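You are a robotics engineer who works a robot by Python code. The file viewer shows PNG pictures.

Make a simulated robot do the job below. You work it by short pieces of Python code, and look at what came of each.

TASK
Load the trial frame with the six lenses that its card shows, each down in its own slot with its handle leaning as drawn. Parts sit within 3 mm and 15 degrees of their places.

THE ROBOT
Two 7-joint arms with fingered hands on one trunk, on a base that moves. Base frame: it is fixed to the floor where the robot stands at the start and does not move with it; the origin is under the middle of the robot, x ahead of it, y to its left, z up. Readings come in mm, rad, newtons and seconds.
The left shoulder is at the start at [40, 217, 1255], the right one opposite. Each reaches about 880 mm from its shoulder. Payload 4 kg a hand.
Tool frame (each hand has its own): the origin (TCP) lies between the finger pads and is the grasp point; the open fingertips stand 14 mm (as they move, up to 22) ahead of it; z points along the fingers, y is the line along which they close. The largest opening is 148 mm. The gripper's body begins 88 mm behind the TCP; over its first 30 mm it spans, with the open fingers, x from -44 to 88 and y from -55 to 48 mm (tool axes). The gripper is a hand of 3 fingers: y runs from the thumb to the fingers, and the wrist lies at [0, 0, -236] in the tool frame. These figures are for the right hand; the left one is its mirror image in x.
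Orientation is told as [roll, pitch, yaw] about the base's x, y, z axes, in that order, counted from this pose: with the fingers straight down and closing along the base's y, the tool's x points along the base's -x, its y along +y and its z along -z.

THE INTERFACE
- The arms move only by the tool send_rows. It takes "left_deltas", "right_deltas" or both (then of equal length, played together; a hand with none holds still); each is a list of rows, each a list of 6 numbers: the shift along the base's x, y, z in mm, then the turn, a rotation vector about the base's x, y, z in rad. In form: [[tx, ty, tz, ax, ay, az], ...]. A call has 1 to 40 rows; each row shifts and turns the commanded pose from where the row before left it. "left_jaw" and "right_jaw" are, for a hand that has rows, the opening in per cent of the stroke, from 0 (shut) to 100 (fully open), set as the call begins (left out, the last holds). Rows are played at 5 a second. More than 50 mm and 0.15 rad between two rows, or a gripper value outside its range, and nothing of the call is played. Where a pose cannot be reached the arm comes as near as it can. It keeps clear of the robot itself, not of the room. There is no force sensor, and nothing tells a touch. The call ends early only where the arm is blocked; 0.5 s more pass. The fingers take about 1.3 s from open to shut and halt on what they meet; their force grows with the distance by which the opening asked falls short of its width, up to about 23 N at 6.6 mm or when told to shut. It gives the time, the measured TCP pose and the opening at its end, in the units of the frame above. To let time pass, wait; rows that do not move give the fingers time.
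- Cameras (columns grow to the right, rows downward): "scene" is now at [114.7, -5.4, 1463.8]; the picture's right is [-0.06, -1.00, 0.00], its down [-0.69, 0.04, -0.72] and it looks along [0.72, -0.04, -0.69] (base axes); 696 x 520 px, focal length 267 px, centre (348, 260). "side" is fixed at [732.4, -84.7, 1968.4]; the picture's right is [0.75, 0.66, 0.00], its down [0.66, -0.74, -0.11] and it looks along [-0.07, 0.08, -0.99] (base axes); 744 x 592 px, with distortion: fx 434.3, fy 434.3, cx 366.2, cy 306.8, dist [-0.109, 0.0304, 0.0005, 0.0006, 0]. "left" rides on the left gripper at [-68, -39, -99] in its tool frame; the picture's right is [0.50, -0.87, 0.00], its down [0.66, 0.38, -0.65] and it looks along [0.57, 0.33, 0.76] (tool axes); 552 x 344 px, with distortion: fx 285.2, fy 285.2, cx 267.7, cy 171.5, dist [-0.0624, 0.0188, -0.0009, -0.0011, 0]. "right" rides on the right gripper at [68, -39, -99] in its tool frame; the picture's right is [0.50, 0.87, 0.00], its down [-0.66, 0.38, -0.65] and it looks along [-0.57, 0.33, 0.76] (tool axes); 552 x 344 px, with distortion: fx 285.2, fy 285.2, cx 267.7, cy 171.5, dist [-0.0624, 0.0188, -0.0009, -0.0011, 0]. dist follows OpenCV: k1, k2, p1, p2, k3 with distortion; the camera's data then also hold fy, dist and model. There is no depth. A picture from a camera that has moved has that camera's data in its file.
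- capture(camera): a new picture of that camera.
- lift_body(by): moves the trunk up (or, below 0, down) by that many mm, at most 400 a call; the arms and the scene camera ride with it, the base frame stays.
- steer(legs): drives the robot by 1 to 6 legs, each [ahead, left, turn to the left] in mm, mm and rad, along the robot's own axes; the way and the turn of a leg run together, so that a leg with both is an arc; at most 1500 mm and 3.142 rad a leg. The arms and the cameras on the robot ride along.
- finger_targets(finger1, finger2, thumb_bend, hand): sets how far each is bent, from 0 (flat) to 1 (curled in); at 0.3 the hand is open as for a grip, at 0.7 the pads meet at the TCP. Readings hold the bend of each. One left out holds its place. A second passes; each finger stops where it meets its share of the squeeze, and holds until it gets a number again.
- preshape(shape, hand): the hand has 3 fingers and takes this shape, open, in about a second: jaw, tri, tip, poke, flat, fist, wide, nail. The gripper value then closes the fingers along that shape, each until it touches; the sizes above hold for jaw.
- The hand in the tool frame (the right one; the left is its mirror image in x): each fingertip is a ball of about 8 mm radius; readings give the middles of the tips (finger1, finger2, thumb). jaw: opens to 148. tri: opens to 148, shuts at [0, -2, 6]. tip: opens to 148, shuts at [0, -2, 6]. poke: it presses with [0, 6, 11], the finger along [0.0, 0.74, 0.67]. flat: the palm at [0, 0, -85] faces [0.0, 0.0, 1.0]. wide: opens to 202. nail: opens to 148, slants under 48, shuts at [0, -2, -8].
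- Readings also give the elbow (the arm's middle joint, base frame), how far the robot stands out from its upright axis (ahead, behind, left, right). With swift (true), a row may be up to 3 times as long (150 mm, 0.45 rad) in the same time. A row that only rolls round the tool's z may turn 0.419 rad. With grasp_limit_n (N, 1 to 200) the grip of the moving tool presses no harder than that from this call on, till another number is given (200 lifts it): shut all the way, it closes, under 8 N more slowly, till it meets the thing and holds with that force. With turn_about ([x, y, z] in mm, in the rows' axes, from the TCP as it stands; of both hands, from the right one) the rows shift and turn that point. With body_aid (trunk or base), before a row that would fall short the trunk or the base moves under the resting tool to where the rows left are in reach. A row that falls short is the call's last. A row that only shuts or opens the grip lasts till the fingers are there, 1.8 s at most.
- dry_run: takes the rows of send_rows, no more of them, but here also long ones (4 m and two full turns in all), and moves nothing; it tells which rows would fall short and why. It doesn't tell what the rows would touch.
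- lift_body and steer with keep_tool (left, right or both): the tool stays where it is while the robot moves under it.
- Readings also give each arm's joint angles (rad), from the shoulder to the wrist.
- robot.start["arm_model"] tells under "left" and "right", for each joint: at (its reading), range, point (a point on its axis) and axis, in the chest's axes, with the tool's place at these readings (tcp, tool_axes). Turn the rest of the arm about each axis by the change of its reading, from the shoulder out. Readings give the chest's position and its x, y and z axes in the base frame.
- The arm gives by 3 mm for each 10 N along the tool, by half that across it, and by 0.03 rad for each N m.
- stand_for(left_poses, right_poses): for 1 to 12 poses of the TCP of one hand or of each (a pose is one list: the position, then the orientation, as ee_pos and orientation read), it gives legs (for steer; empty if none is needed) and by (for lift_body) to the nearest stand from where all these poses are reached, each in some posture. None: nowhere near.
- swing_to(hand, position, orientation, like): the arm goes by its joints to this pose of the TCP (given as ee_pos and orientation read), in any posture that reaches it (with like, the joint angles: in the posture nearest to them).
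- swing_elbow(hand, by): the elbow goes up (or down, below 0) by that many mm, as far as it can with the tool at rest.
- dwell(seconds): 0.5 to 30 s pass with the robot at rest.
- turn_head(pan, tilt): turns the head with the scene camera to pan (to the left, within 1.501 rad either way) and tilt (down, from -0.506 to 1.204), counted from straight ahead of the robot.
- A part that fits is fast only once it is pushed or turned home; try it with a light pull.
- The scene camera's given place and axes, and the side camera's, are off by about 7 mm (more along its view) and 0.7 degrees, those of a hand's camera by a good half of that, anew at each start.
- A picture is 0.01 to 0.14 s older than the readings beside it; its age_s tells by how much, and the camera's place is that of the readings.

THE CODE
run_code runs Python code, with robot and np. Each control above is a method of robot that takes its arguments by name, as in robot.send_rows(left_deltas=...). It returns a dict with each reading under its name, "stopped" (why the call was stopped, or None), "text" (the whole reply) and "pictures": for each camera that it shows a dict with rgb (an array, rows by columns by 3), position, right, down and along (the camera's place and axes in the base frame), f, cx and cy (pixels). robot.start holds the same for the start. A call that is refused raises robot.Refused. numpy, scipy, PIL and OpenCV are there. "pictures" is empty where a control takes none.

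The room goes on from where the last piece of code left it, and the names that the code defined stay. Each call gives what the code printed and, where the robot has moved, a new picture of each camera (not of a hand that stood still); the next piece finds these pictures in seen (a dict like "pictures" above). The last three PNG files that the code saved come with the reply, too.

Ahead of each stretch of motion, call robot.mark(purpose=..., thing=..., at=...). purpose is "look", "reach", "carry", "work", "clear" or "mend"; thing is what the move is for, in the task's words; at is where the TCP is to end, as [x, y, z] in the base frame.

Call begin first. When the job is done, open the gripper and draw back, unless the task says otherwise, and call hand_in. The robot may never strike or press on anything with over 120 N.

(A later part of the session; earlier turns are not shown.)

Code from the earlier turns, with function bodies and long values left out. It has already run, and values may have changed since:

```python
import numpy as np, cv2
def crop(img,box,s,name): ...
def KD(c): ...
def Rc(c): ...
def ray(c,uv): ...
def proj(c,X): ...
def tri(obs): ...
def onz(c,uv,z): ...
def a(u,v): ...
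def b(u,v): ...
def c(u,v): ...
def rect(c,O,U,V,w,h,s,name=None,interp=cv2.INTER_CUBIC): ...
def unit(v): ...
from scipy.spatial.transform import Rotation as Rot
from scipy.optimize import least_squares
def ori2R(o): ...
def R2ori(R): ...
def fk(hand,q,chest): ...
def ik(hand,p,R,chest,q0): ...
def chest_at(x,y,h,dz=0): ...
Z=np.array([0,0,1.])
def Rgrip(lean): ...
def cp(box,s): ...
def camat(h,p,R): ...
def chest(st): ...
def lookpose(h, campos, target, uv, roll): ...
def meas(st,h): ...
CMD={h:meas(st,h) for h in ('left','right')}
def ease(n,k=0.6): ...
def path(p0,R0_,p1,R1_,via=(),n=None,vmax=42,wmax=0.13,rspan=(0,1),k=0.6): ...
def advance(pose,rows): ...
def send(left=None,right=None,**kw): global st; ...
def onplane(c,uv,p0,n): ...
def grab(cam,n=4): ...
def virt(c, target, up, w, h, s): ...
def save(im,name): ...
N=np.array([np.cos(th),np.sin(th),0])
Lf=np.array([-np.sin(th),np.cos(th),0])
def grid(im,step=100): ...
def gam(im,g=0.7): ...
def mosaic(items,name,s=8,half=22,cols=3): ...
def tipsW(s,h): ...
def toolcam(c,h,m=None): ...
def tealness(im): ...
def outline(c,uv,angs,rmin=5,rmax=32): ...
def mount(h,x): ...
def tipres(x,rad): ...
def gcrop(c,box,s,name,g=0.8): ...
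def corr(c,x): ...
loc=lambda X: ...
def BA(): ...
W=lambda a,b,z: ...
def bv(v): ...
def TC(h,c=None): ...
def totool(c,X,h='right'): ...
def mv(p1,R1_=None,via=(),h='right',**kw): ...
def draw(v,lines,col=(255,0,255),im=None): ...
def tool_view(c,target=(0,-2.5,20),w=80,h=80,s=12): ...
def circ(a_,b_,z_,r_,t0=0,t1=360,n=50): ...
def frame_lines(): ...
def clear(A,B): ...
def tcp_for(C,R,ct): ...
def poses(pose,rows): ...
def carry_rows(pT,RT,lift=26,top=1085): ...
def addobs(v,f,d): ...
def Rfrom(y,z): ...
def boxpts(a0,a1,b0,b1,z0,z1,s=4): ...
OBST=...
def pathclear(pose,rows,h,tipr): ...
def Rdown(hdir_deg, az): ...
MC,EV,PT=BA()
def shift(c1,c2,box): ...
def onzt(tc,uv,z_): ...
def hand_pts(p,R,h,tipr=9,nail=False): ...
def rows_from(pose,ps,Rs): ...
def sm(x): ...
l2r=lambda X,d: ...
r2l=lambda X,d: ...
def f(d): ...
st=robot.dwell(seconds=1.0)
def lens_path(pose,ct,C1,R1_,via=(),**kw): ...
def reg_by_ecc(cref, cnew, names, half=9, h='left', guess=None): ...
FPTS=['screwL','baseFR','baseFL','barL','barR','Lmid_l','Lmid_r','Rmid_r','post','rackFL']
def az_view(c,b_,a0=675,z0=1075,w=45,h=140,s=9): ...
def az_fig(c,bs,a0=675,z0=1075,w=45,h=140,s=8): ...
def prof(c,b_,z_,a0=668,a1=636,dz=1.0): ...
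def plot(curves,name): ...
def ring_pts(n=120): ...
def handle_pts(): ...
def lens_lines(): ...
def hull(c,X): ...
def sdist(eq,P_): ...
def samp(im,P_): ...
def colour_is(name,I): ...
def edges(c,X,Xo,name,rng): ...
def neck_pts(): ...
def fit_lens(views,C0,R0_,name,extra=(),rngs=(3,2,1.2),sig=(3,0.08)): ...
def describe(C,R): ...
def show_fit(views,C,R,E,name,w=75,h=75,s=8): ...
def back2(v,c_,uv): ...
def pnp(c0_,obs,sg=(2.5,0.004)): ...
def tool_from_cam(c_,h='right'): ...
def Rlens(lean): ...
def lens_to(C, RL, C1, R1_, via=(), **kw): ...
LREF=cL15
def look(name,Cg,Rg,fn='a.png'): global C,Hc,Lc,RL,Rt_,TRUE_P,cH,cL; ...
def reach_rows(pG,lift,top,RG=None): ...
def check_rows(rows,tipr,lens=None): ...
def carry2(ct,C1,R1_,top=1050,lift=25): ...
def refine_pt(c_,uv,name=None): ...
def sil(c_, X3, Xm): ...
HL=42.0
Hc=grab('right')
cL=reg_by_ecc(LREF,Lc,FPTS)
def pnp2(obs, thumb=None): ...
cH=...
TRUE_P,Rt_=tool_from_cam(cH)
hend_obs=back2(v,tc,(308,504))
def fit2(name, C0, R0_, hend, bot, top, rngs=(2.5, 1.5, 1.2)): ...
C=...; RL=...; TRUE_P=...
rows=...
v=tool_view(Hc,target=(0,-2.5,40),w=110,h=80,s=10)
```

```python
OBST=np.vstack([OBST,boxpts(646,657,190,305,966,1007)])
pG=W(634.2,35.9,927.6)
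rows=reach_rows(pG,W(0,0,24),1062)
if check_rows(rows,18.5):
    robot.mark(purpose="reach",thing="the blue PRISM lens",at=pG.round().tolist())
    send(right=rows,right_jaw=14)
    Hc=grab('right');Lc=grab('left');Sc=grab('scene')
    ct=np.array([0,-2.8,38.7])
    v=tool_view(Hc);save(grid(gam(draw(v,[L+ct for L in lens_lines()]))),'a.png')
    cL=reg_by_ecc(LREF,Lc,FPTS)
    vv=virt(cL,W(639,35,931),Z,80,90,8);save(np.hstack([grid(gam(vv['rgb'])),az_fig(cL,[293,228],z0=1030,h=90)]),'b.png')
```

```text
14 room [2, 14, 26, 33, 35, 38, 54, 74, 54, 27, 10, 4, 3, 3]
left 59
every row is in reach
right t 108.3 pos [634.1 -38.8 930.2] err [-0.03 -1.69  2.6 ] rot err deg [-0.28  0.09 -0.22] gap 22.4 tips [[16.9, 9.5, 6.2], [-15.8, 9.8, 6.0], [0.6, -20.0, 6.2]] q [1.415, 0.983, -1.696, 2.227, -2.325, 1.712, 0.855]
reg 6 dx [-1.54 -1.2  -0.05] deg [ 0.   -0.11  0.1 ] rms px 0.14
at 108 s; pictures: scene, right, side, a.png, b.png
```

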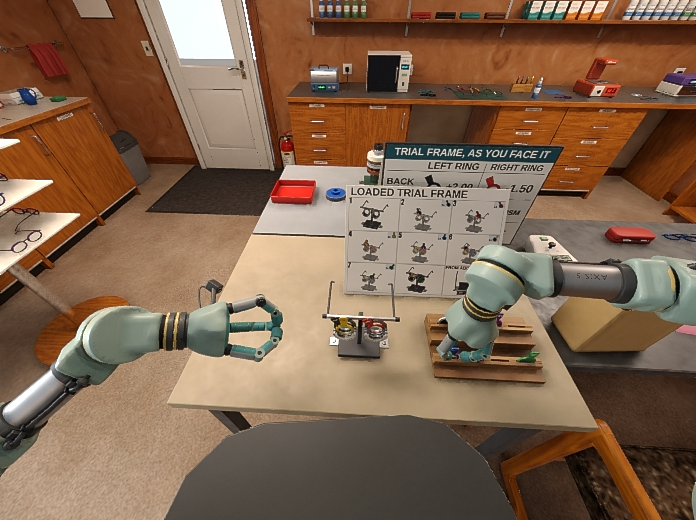

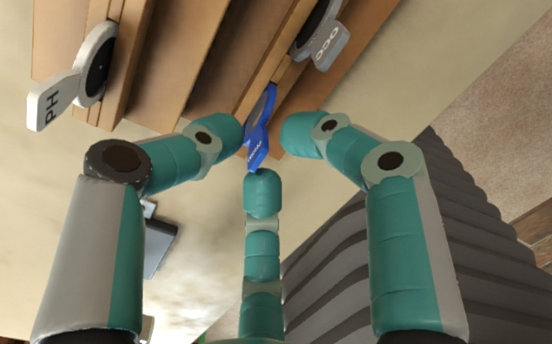

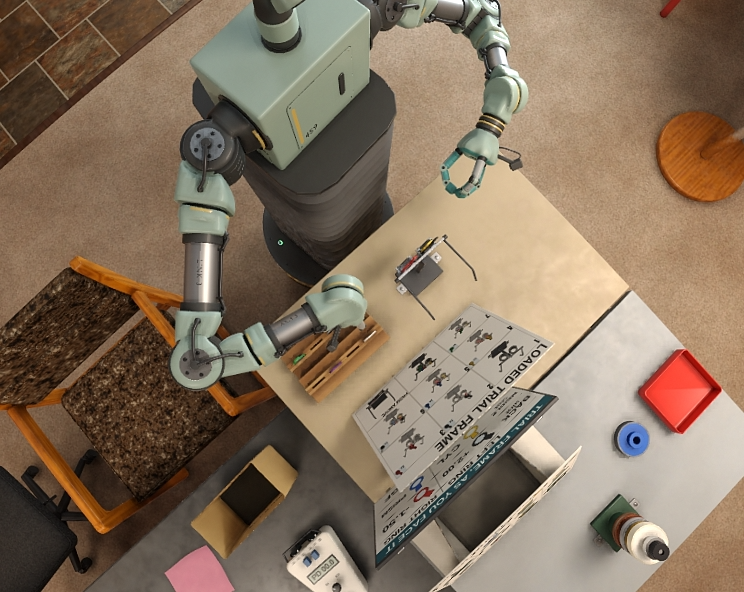

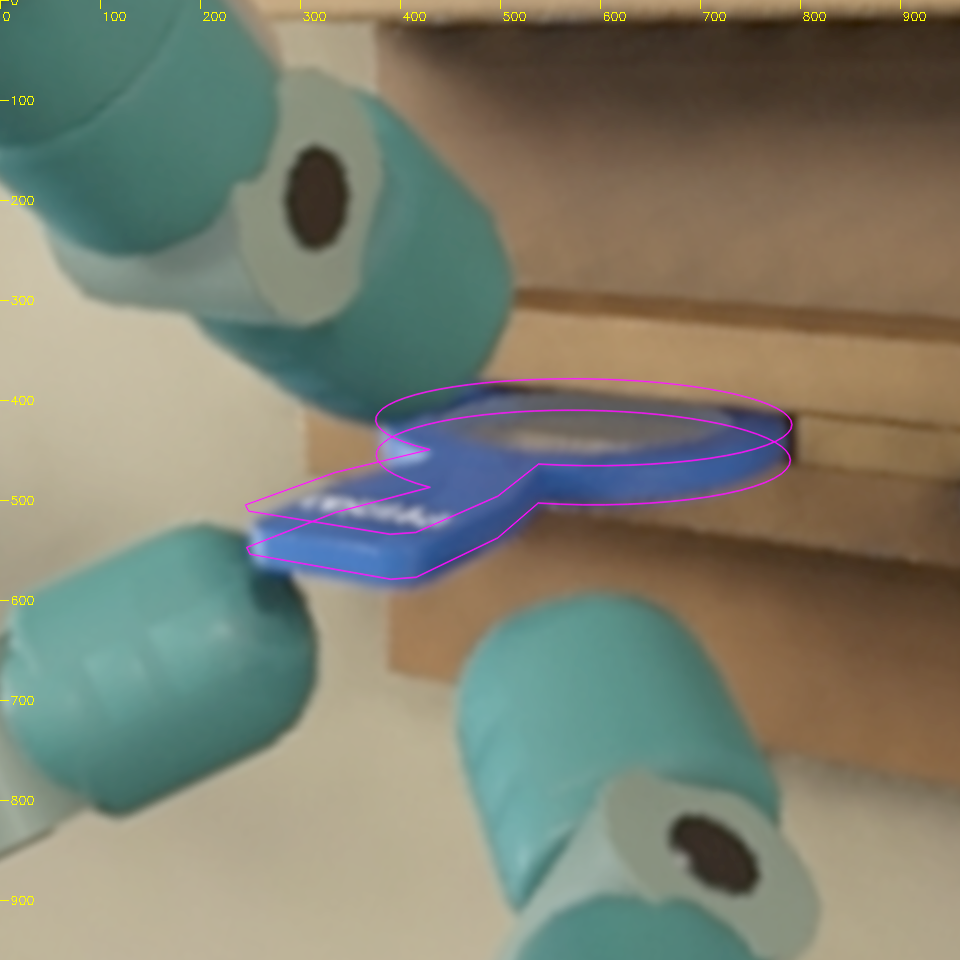

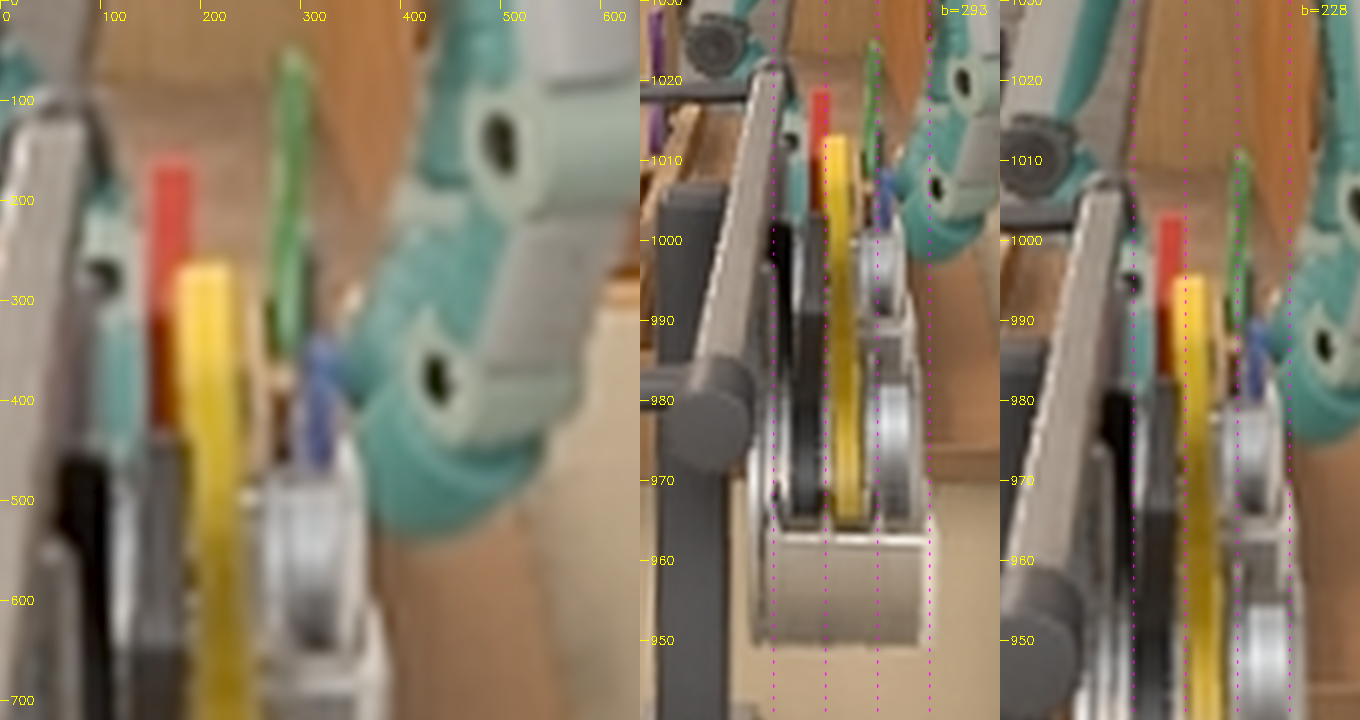

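```python
send(right=np.zeros((1,6)),right_jaw=0,grasp_limit_n=6)
Hg=grab('right');save(grid(gam(draw(tool_view(Hg),[L+ct for L in lens_lines()]))),'c.png')
def Rhand(lean,tilt=2.4): return Rlens(lean)@Rot.from_rotvec([np.radians(tilt),0,0]).as_matrix()
print(loc(-Rhand(0)[:,1]),loc(Rhand(0)[:,2]))
ct=np.array([-0.5,-0.8,39.5]);OFF=W(0.5,-2.3,1.5)
rows=carry2(ct,W(644.8,206.6,996)-OFF,Rhand(0),top=1036)
print([loc(p+R@ct).round().tolist() for p,R in poses(CMD['right'],rows)])
if 2<st['right_finger_gap']<7 and check_rows(rows,9):
    robot.mark(purpose="carry",thing="the blue PRISM lens to the right ring's middle slot",at=advance(CMD['right'],rows)[0].round().tolist())
    send(right=rows)
    look('blue',None,None)
    save(az_fig(cL,[228,206,186],z0=1050,h=105),'a.png')
    v=tool_view(Hc,target=(0,-2.5,40),w=110,h=80,s=10);save(grid(gam(draw(v,[L+ct for L in lens_lines()]))),'b.png')
```

```text
right t 109.6 pos [634.2 -38.9 930.2] err [ 0.07 -1.79  2.6 ] rot err deg [-0.28  0.09 -0.22] gap 6.1 tips [[6.9, 4.6, 5.0], [-7.3, 4.8, 5.5], [0.6, -9.6, 4.8]] q [1.414, 0.983, -1.696, 2.227, -2.325, 1.712, 0.855]
[ 1.   -0.    0.04] [ 0.04 -0.   -1.  ]
[[635.0, 36.0, 893.0], [635.0, 36.0, 902.0], [635.0, 36.0, 913.0], [635.0, 36.0, 924.0], [635.0, 37.0, 942.0], [635.0, 38.0, 964.0], [635.0, 43.0, 991.0], [636.0, 60.0, 1016.0], [638.0, 89.0, 1028.0], [640.0, 120.0, 1032.0], [641.0, 151.0, 1031.0], [643.0, 177.0, 1028.0], [644.0, 199.0, 1020.0], [644.0, 208.0, 1006.0], [644.0, 209.0, 994.0]]
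15 room [-2, 0, 10, 21, 38, 60, 87, 102, 88, 75, 60, 48, 40, 26, 14]
left 134
every row is in reach
right t 114.1 pos [ 661.5  131.9 1035.8] err [-0.02 -1.47  1.87] rot err deg [ 0.15 -0.2  -0.05] gap 7.0 tips [[5.3, 4.3, 4.3], [-7.8, 3.9, 4.2], [-0.1, -10.5, 4.9]] q [1.613, 0.49, -1.56, 2.128, -2.196, 1.927, 1.124]
reg 6 dx [-1.62 -0.43  1.32] deg [ 0.06 -0.25  0.08] rms px 0.13
at 114 s; pictures: scene, right, side, c.png, a.png, b.png
```

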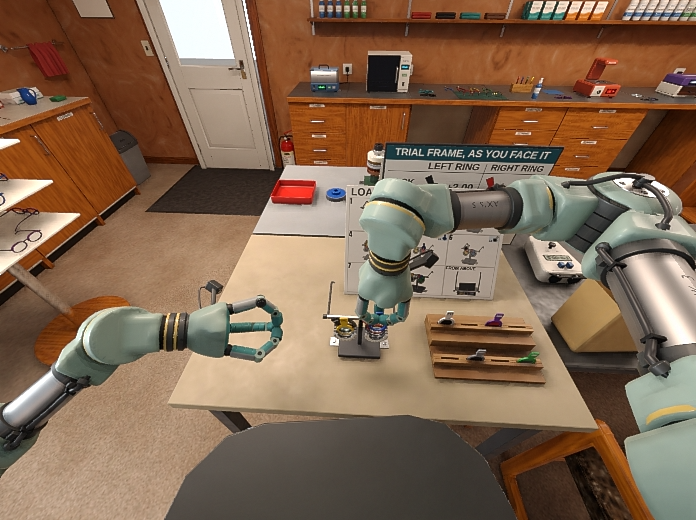

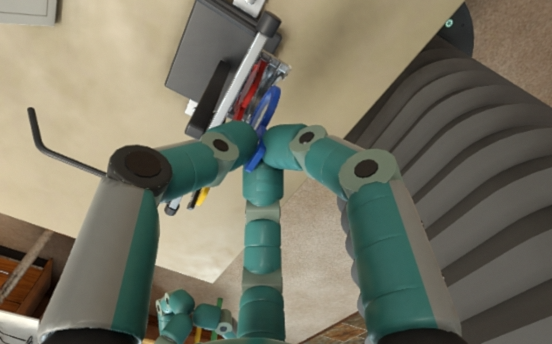

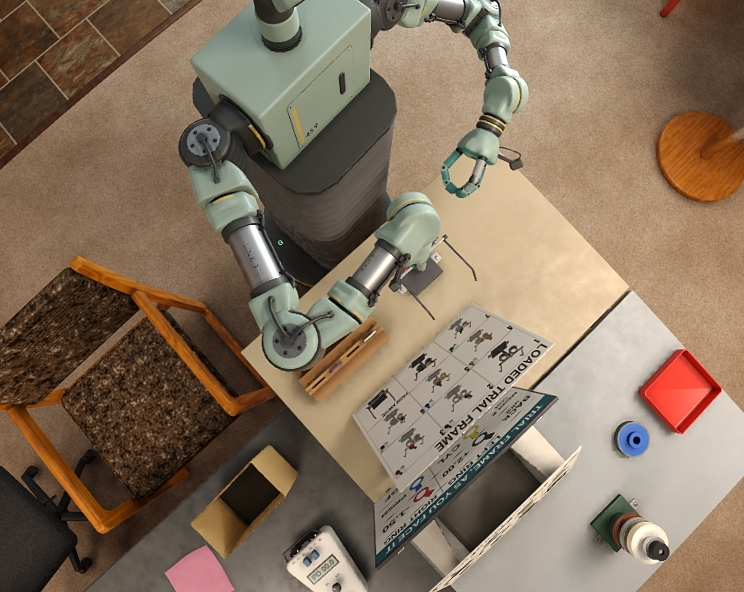

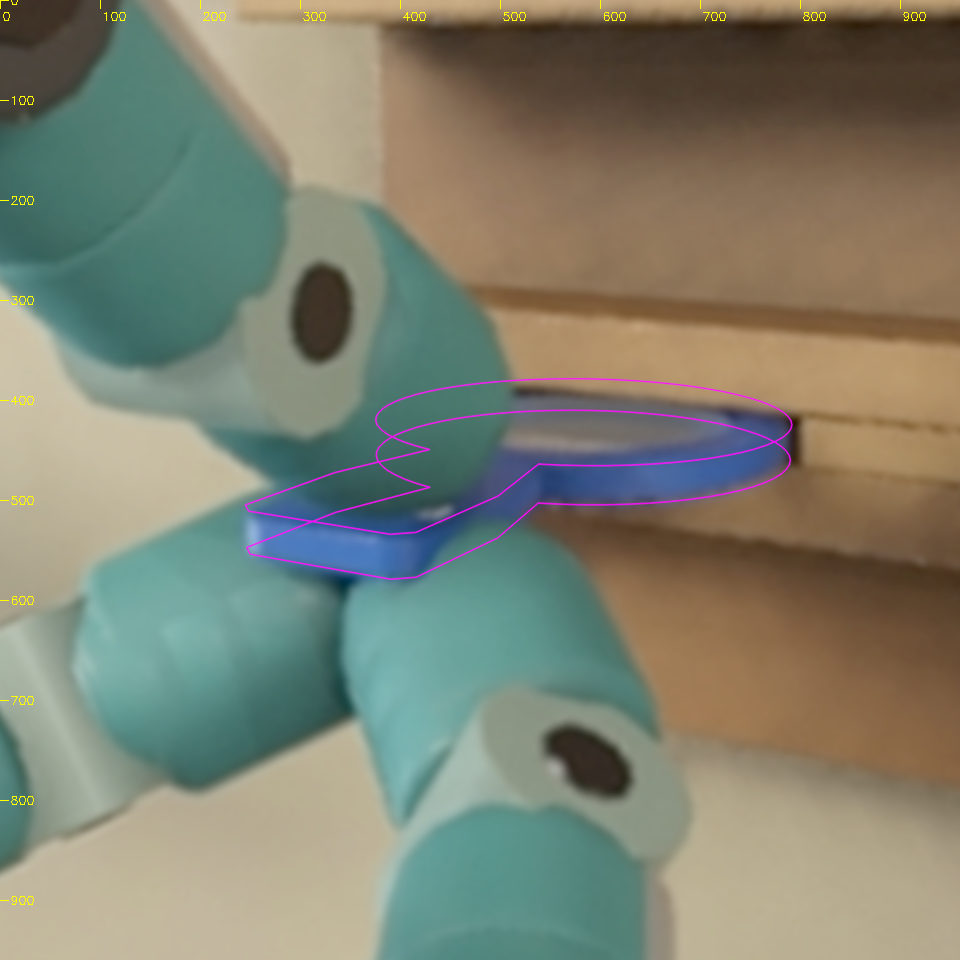

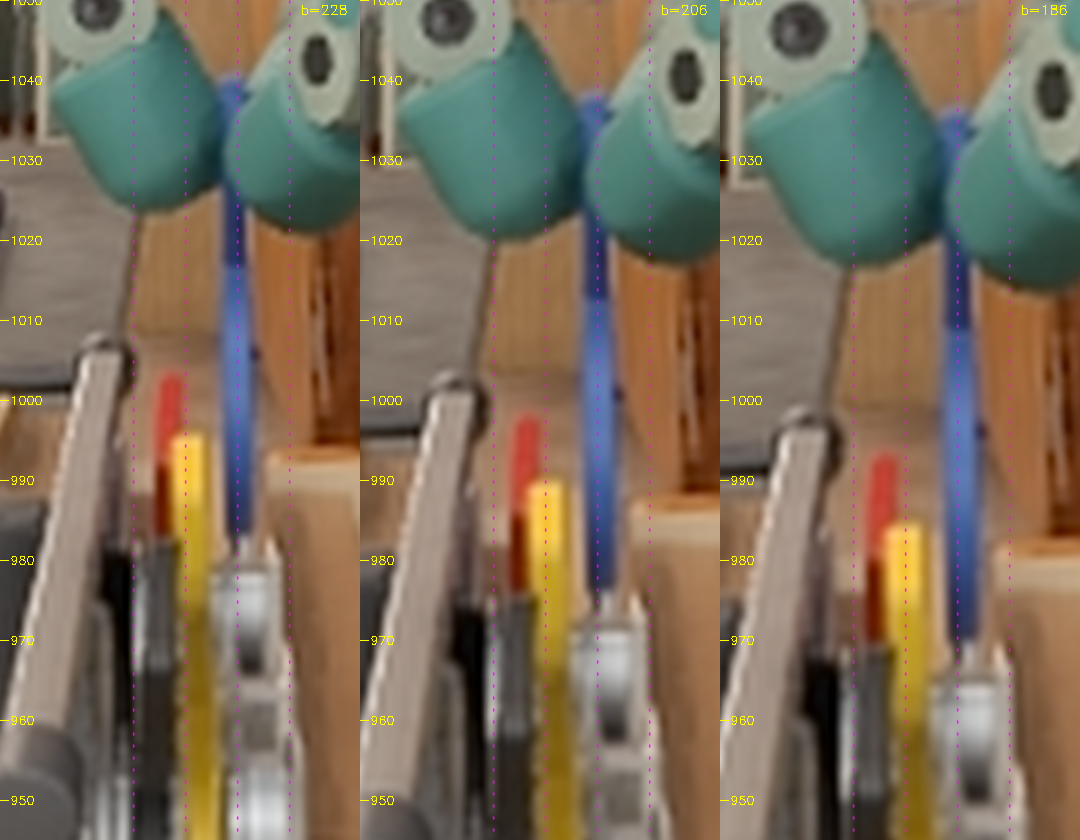

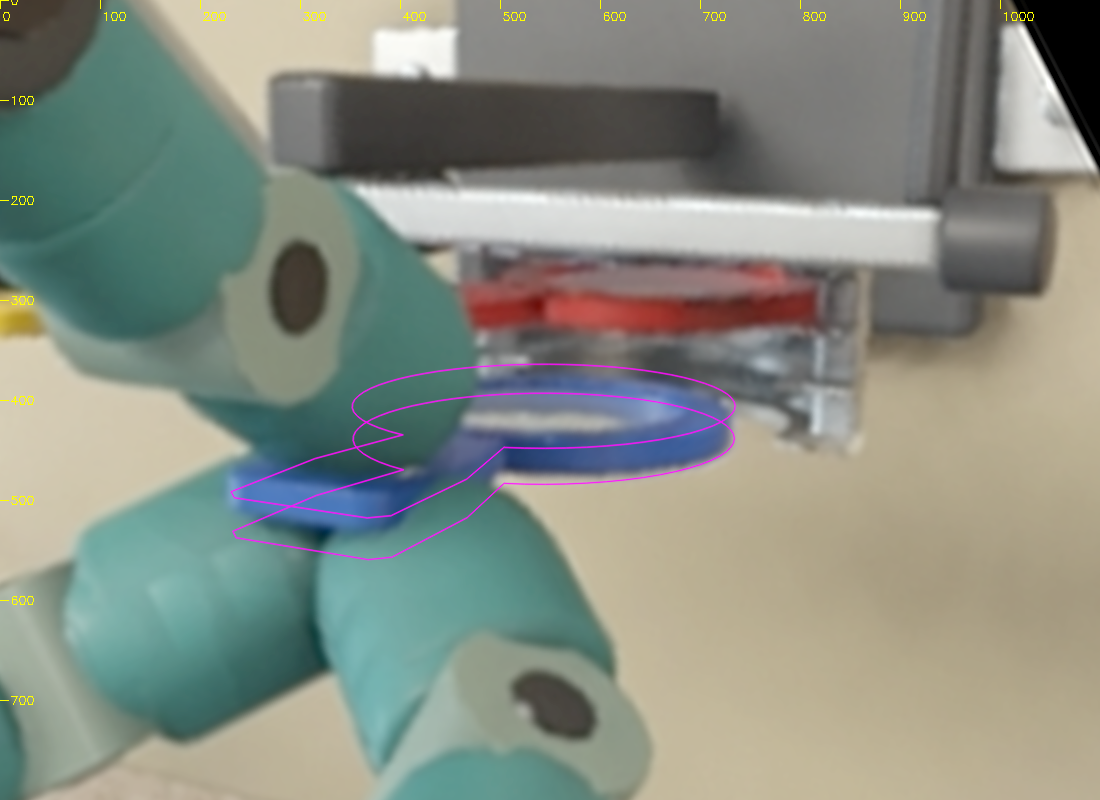

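```python
tc=TC('right',Hc)
cH=pnp2([(PT[k],back2(v,tc,uv)) for k,uv in dict(barR=(998,242),post=(298,121)).items()]+[(W(642.3,185,965.3),back2(v,tc,(833,423))),(W(648.85,185,965.3),back2(v,tc,(836,368))),(PT['baseFR'],back2(v,tc,(970,332)))])
TRUE_P,Rt_=tool_from_cam(cH);print('true TCP - cmd',loc(TRUE_P-CMD['right'][0]))
C,RL,TRUE_P=fit2('blue',W(645.1,206.6,995.5),Rot.from_rotvec(Lf*0.015).as_matrix()@Rlens(0),back2(v,tc,(303,503)),W(644.75,206,975.9),W(645.75,206,1038.1))
print(Rt_.T@(C-TRUE_P))
```

```text
pnp dx [ 0.16 -0.94  0.1 ] [-0.04  0.04  0.05] [ 1.2 -1.   0.9  0.2 -1.5  0.9 -2.7  0.3  0.2 -0.5  0.1 -0.4  0.  -0.2  0.2  0.2]
true TCP - cmd [ 0.99 -3.37  0.12]
edges [44, 3, 59, 0] slide [-0.01 -0.21]
lens centre [645.26 205.71 995.62] lean(left+) -1.7 normal.b deg 0.28 normal.z deg -0.71
[-0.64 -0.7  38.68]
at 114 s; pictures: a.png
```

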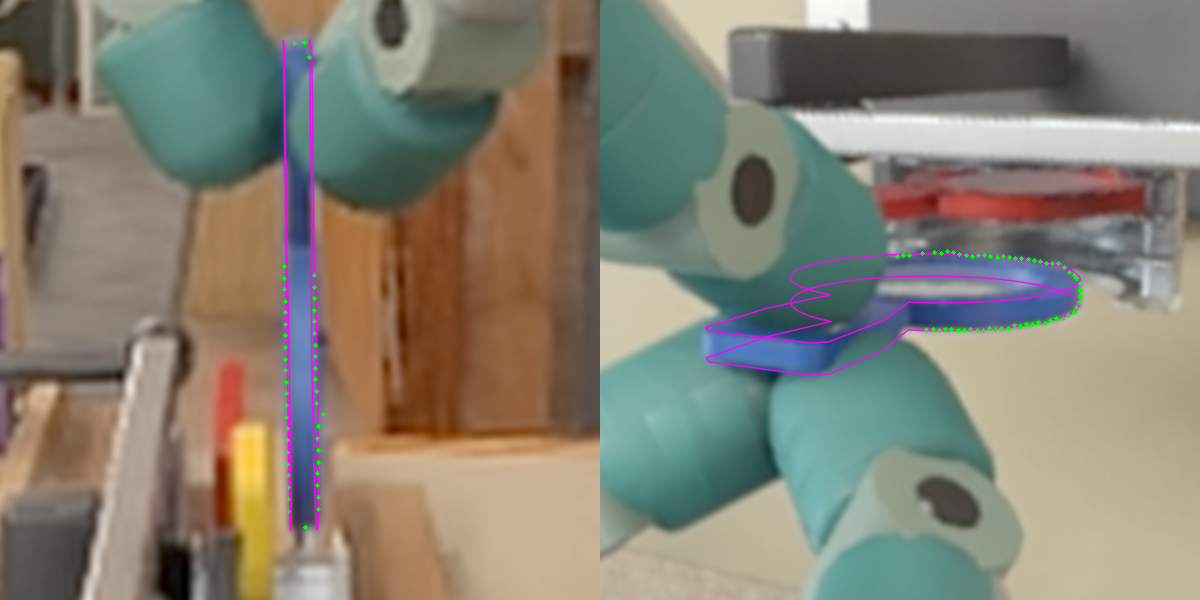

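```python
rows=lens_to(C,RL,W(648.55,206.6,968.5),Rlens(0),via=[W(648.55,206.6,995),W(648.55,206.6,990),W(648.55,206.6,980)],vmax=5.5,rspan=(0,0.35))
robot.mark(purpose="carry",thing="the blue PRISM lens into the right ring's middle slot",at=advance(CMD['right'],rows)[0].round().tolist())
send(right=rows)
look('blue',None,None)
save(az_fig(cL,[228,206,186],z0=1030,h=95),'a.png')
v=tool_view(Hc,target=(0,-2.5,40),w=110,h=80,s=10);save(grid(gam(v['rgb'])),'b.png')
```

```text
right t 115.8 pos [ 665.4  133.  1007.4] err [ 0.86 -2.06  0.62] rot err deg [0.18 0.   0.11] gap 7.0 tips [[5.3, 4.3, 4.3], [-7.8, 3.9, 4.2], [-0.1, -10.5, 4.9]] q [1.576, 0.463, -1.614, 2.107, -2.253, 1.909, 1.14]
reg 6 dx [-1.45 -0.38  1.47] deg [ 0.03 -0.21  0.1 ] rms px 0.17
at 116 s; pictures: scene, right, side, a.png, b.png
```

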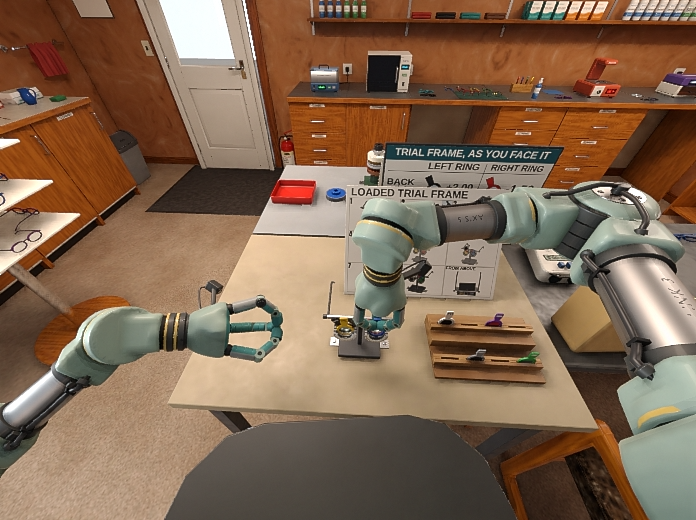

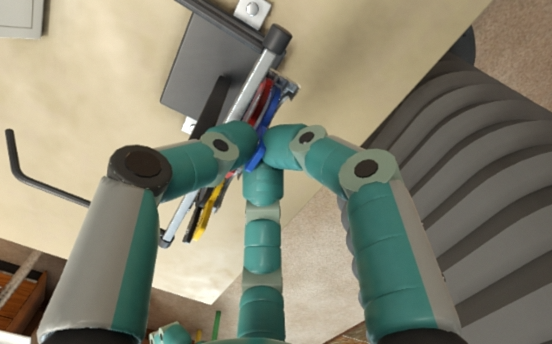

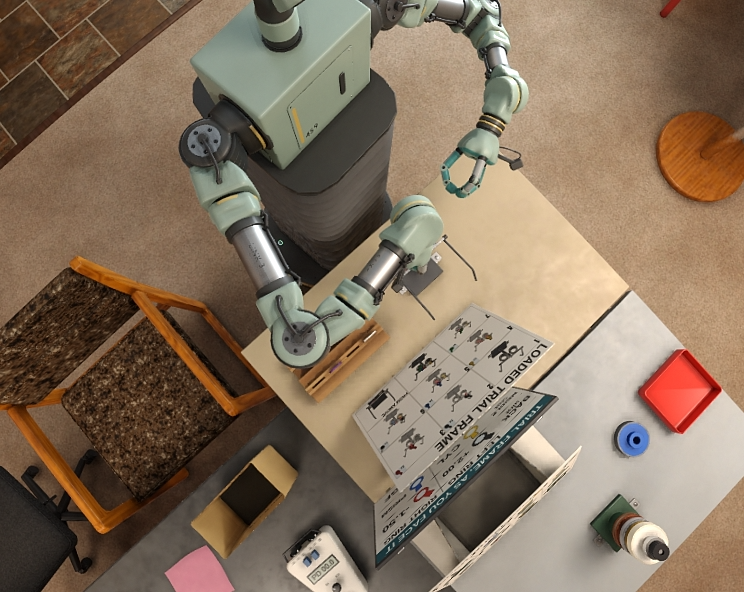

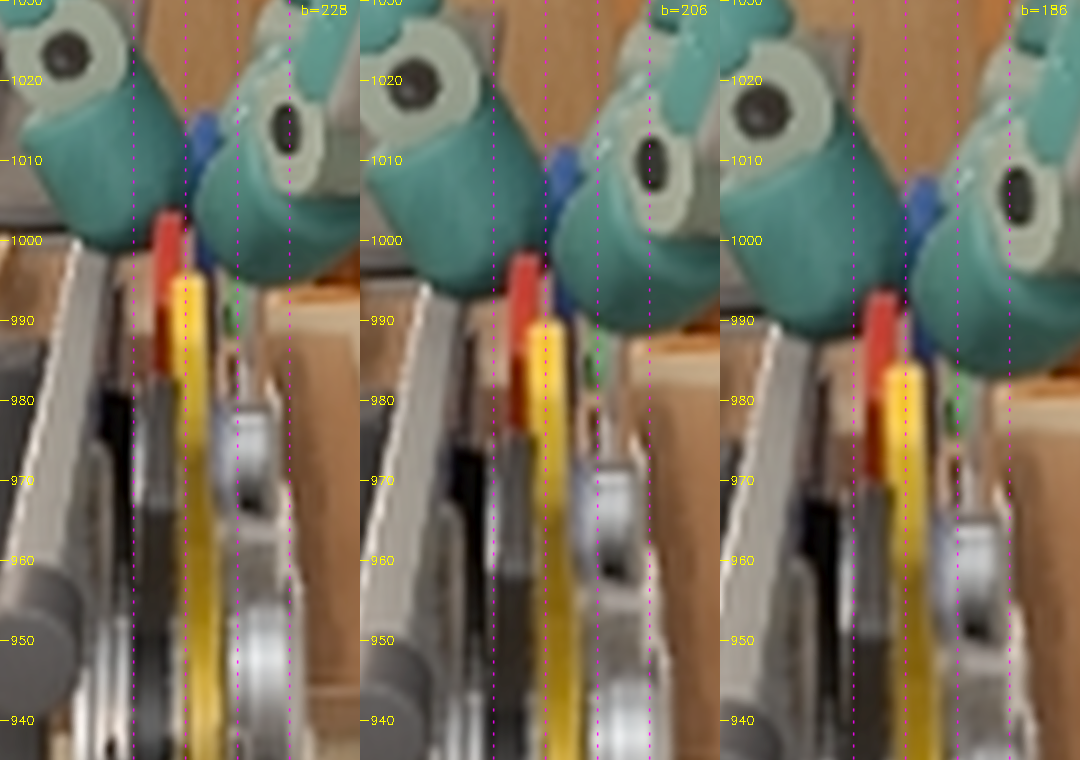

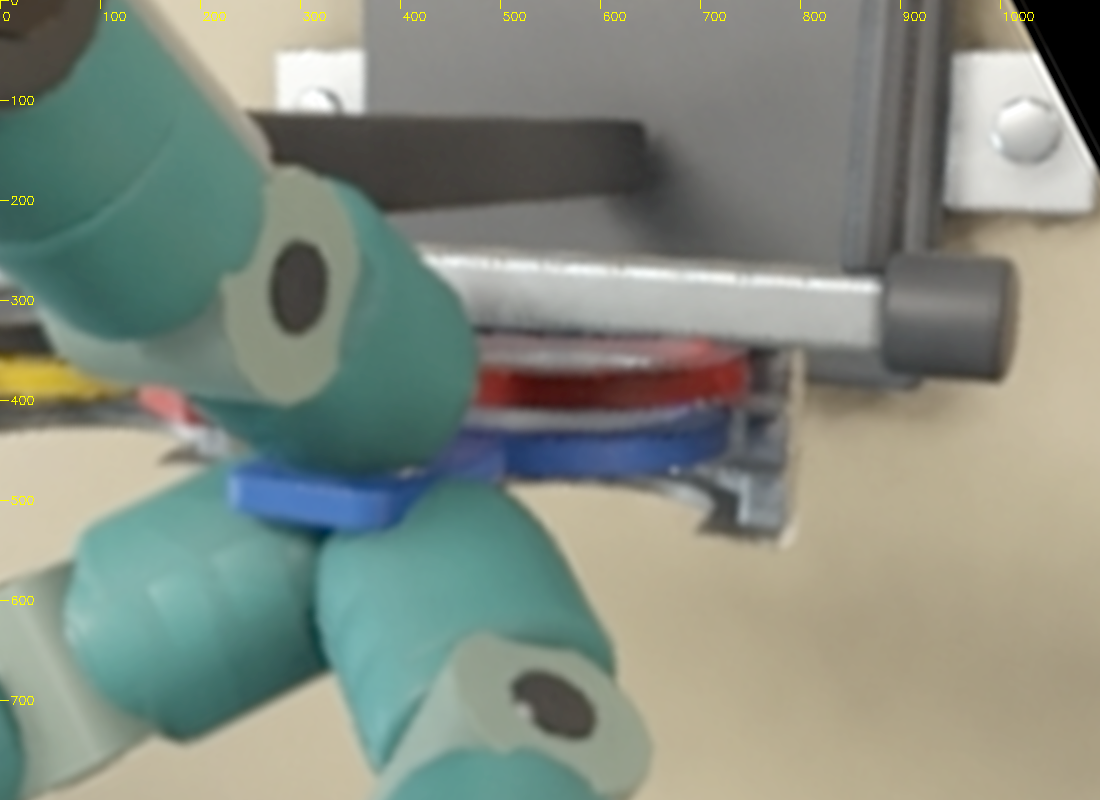

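```python
robot.mark(purpose="clear",thing="the blue PRISM lens",at=CMD['right'][0].round().tolist())
send(right=np.zeros((1,6)),right_jaw=9)
look('blue',None,None)
save(az_fig(cL,[228,206,186],z0=1030,h=95),'a.png')
v=tool_view(Hc,target=(0,-2.5,40),w=110,h=80,s=10);save(grid(gam(v['rgb'])),'b.png')
```

```text
right t 116.7 pos [ 665.2  133.  1007.3] err [ 0.66 -2.06  0.52] rot err deg [0.18 0.   0.11] gap 14.1 tips [[13.5, 7.7, 6.4], [-13.2, 7.3, 6.4], [-0.2, -15.1, 5.1]] q [1.576, 0.463, -1.614, 2.107, -2.255, 1.909, 1.14]
reg 6 dx [-1.56 -0.35  1.28] deg [ 0.04 -0.24  0.09] rms px 0.13
at 117 s; pictures: scene, right, side, a.png, b.png
```

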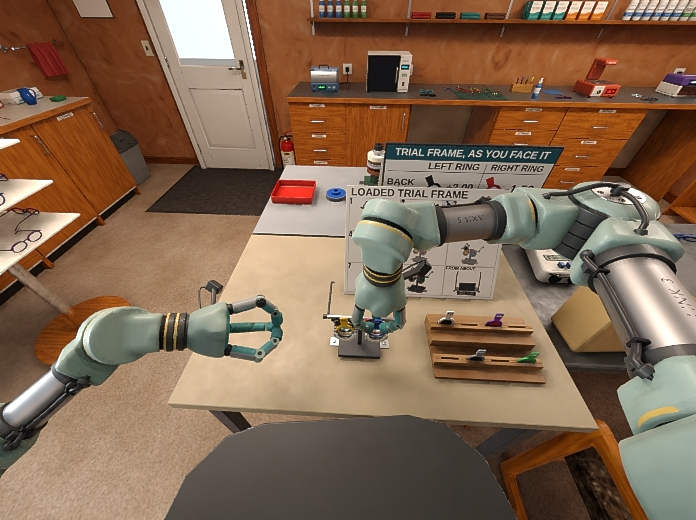

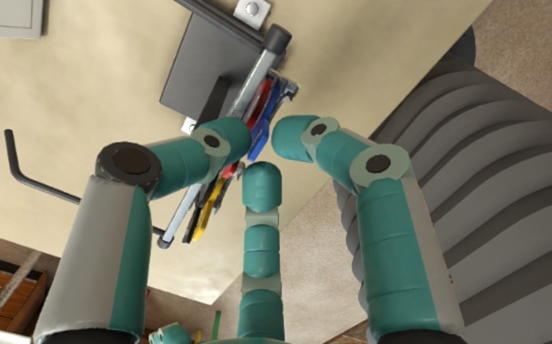

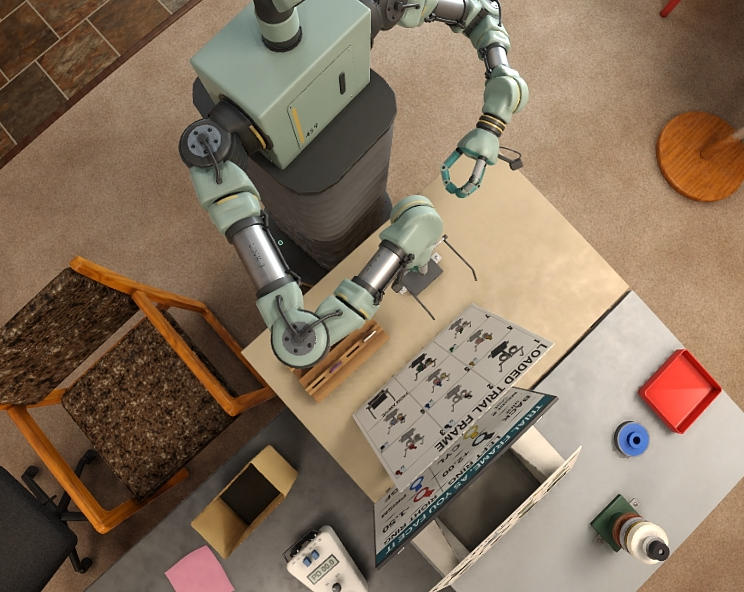

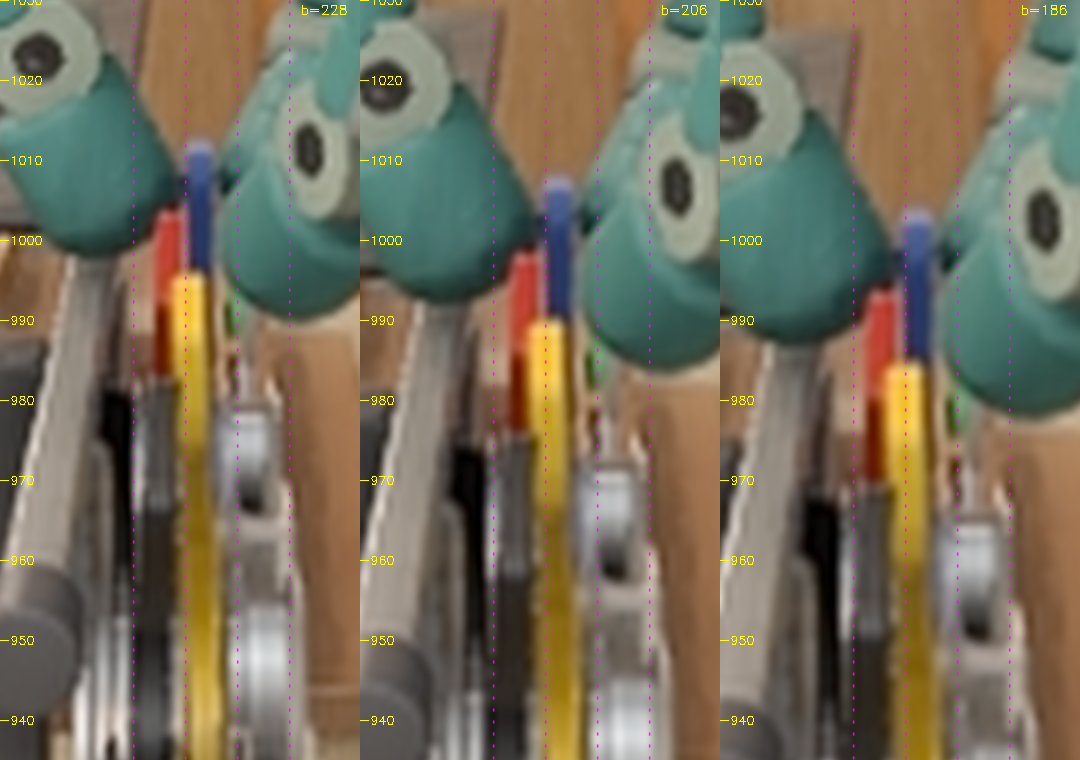

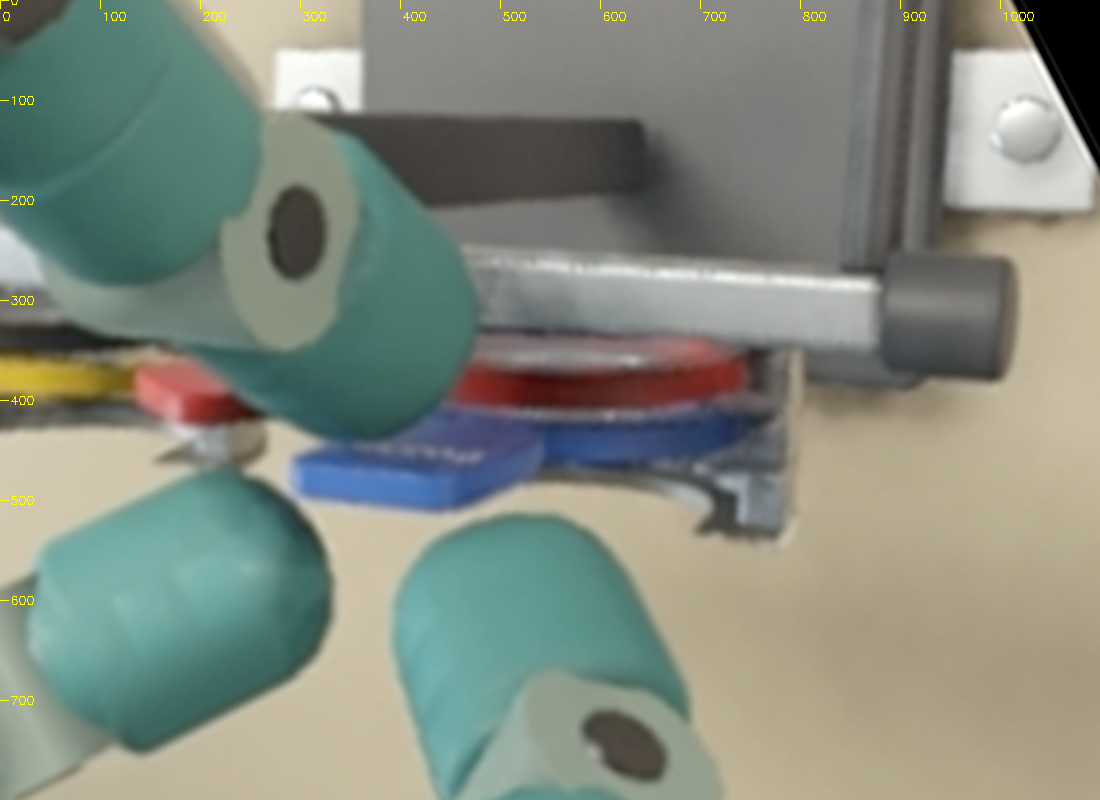

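```python
tc=TC('right',Hc)
cH=pnp2([(PT[k],back2(v,tc,uv)) for k,uv in dict(barR=(950,317),screwR=(1026,130)).items()]+[(W(642.3,185,965.3),back2(v,tc,(762,502))),(W(642.05,250.6,965.3),back2(v,tc,(222,440)))])
def lean_of(c_,uv,a_,bc,zc=964.2):
    f=lambda t:proj(c_,W(a_+t[1],bc+HL*np.sin(t[0]),zc+HL*np.cos(t[0])))-uv
    s=least_squares(f,[0.0,0.0]);return round(np.degrees(s.x[0]),1),round(a_+s.x[1],1)
print('blue',lean_of(cH,back2(v,tc,(368,486)),650,206.6),'red',lean_of(cH,back2(v,tc,(168,396)),654,206.6))
pG=W(711.8,35.2,953.0)
rows=reach_rows(pG,W(0,0,24),1052)
if check_rows(rows,18.5):
    robot.mark(purpose="reach",thing="the white PH lens",at=pG.round().tolist())
    send(right=rows,right_jaw=14)
    Hc=grab('right');Lc=grab('left');Sc=grab('scene')
    ct=np.array([0,-2.8,38.7])
    v=tool_view(Hc);save(grid(gam(draw(v,[L+ct for L in lens_lines()]),1.0)),'a.png')
    cL=reg_by_ecc(LREF,Lc,FPTS)
    vv=virt(cL,W(712,35,955),Z,80,90,8);save(np.hstack([grid(gam(vv['rgb'])),az_fig(cL,[293,228],z0=1030,h=90)]),'b.png')
    cS=corr(Sc,MC['scene']);save(grid(gam(rect(cS,W(649,330,1025),-Lf,-Z,180,100,6))),'c.png')
```

```text
pnp dx [-0.38 -0.05 -5.04] [ 0.01  0.03 -0.24] [ 0.4 -0.1  0.7 -0.1 -0.5 -0.1 -0.6  0.3 -0.2 -0.  -2.   0.   0.1 -1.1]
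blue (np.float64(-1.1), np.float64(649.7)) red (np.float64(39.6), np.float64(653.3))
12 room [2, 12, 21, 26, 41, 62, 55, 28, 10, 4, 3, 3]
left 123
every row is in reach
right t 120.3 pos [711.2 -48.  954.8] err [ 0.06 -1.29  1.8 ] rot err deg [-0.17  0.02 -0.1 ] gap 22.0 tips [[16.6, 8.9, 6.8], [-15.5, 9.3, 5.6], [0.2, -19.3, 4.9]] q [1.504, 0.904, -1.689, 1.953, -2.203, 1.716, 0.642]
reg 6 dx [-1.17 -0.71 -0.21] deg [-0.05 -0.29 -0.06] rms px 0.36
at 120 s; pictures: scene, right, side, a.png, b.png, c.png
```

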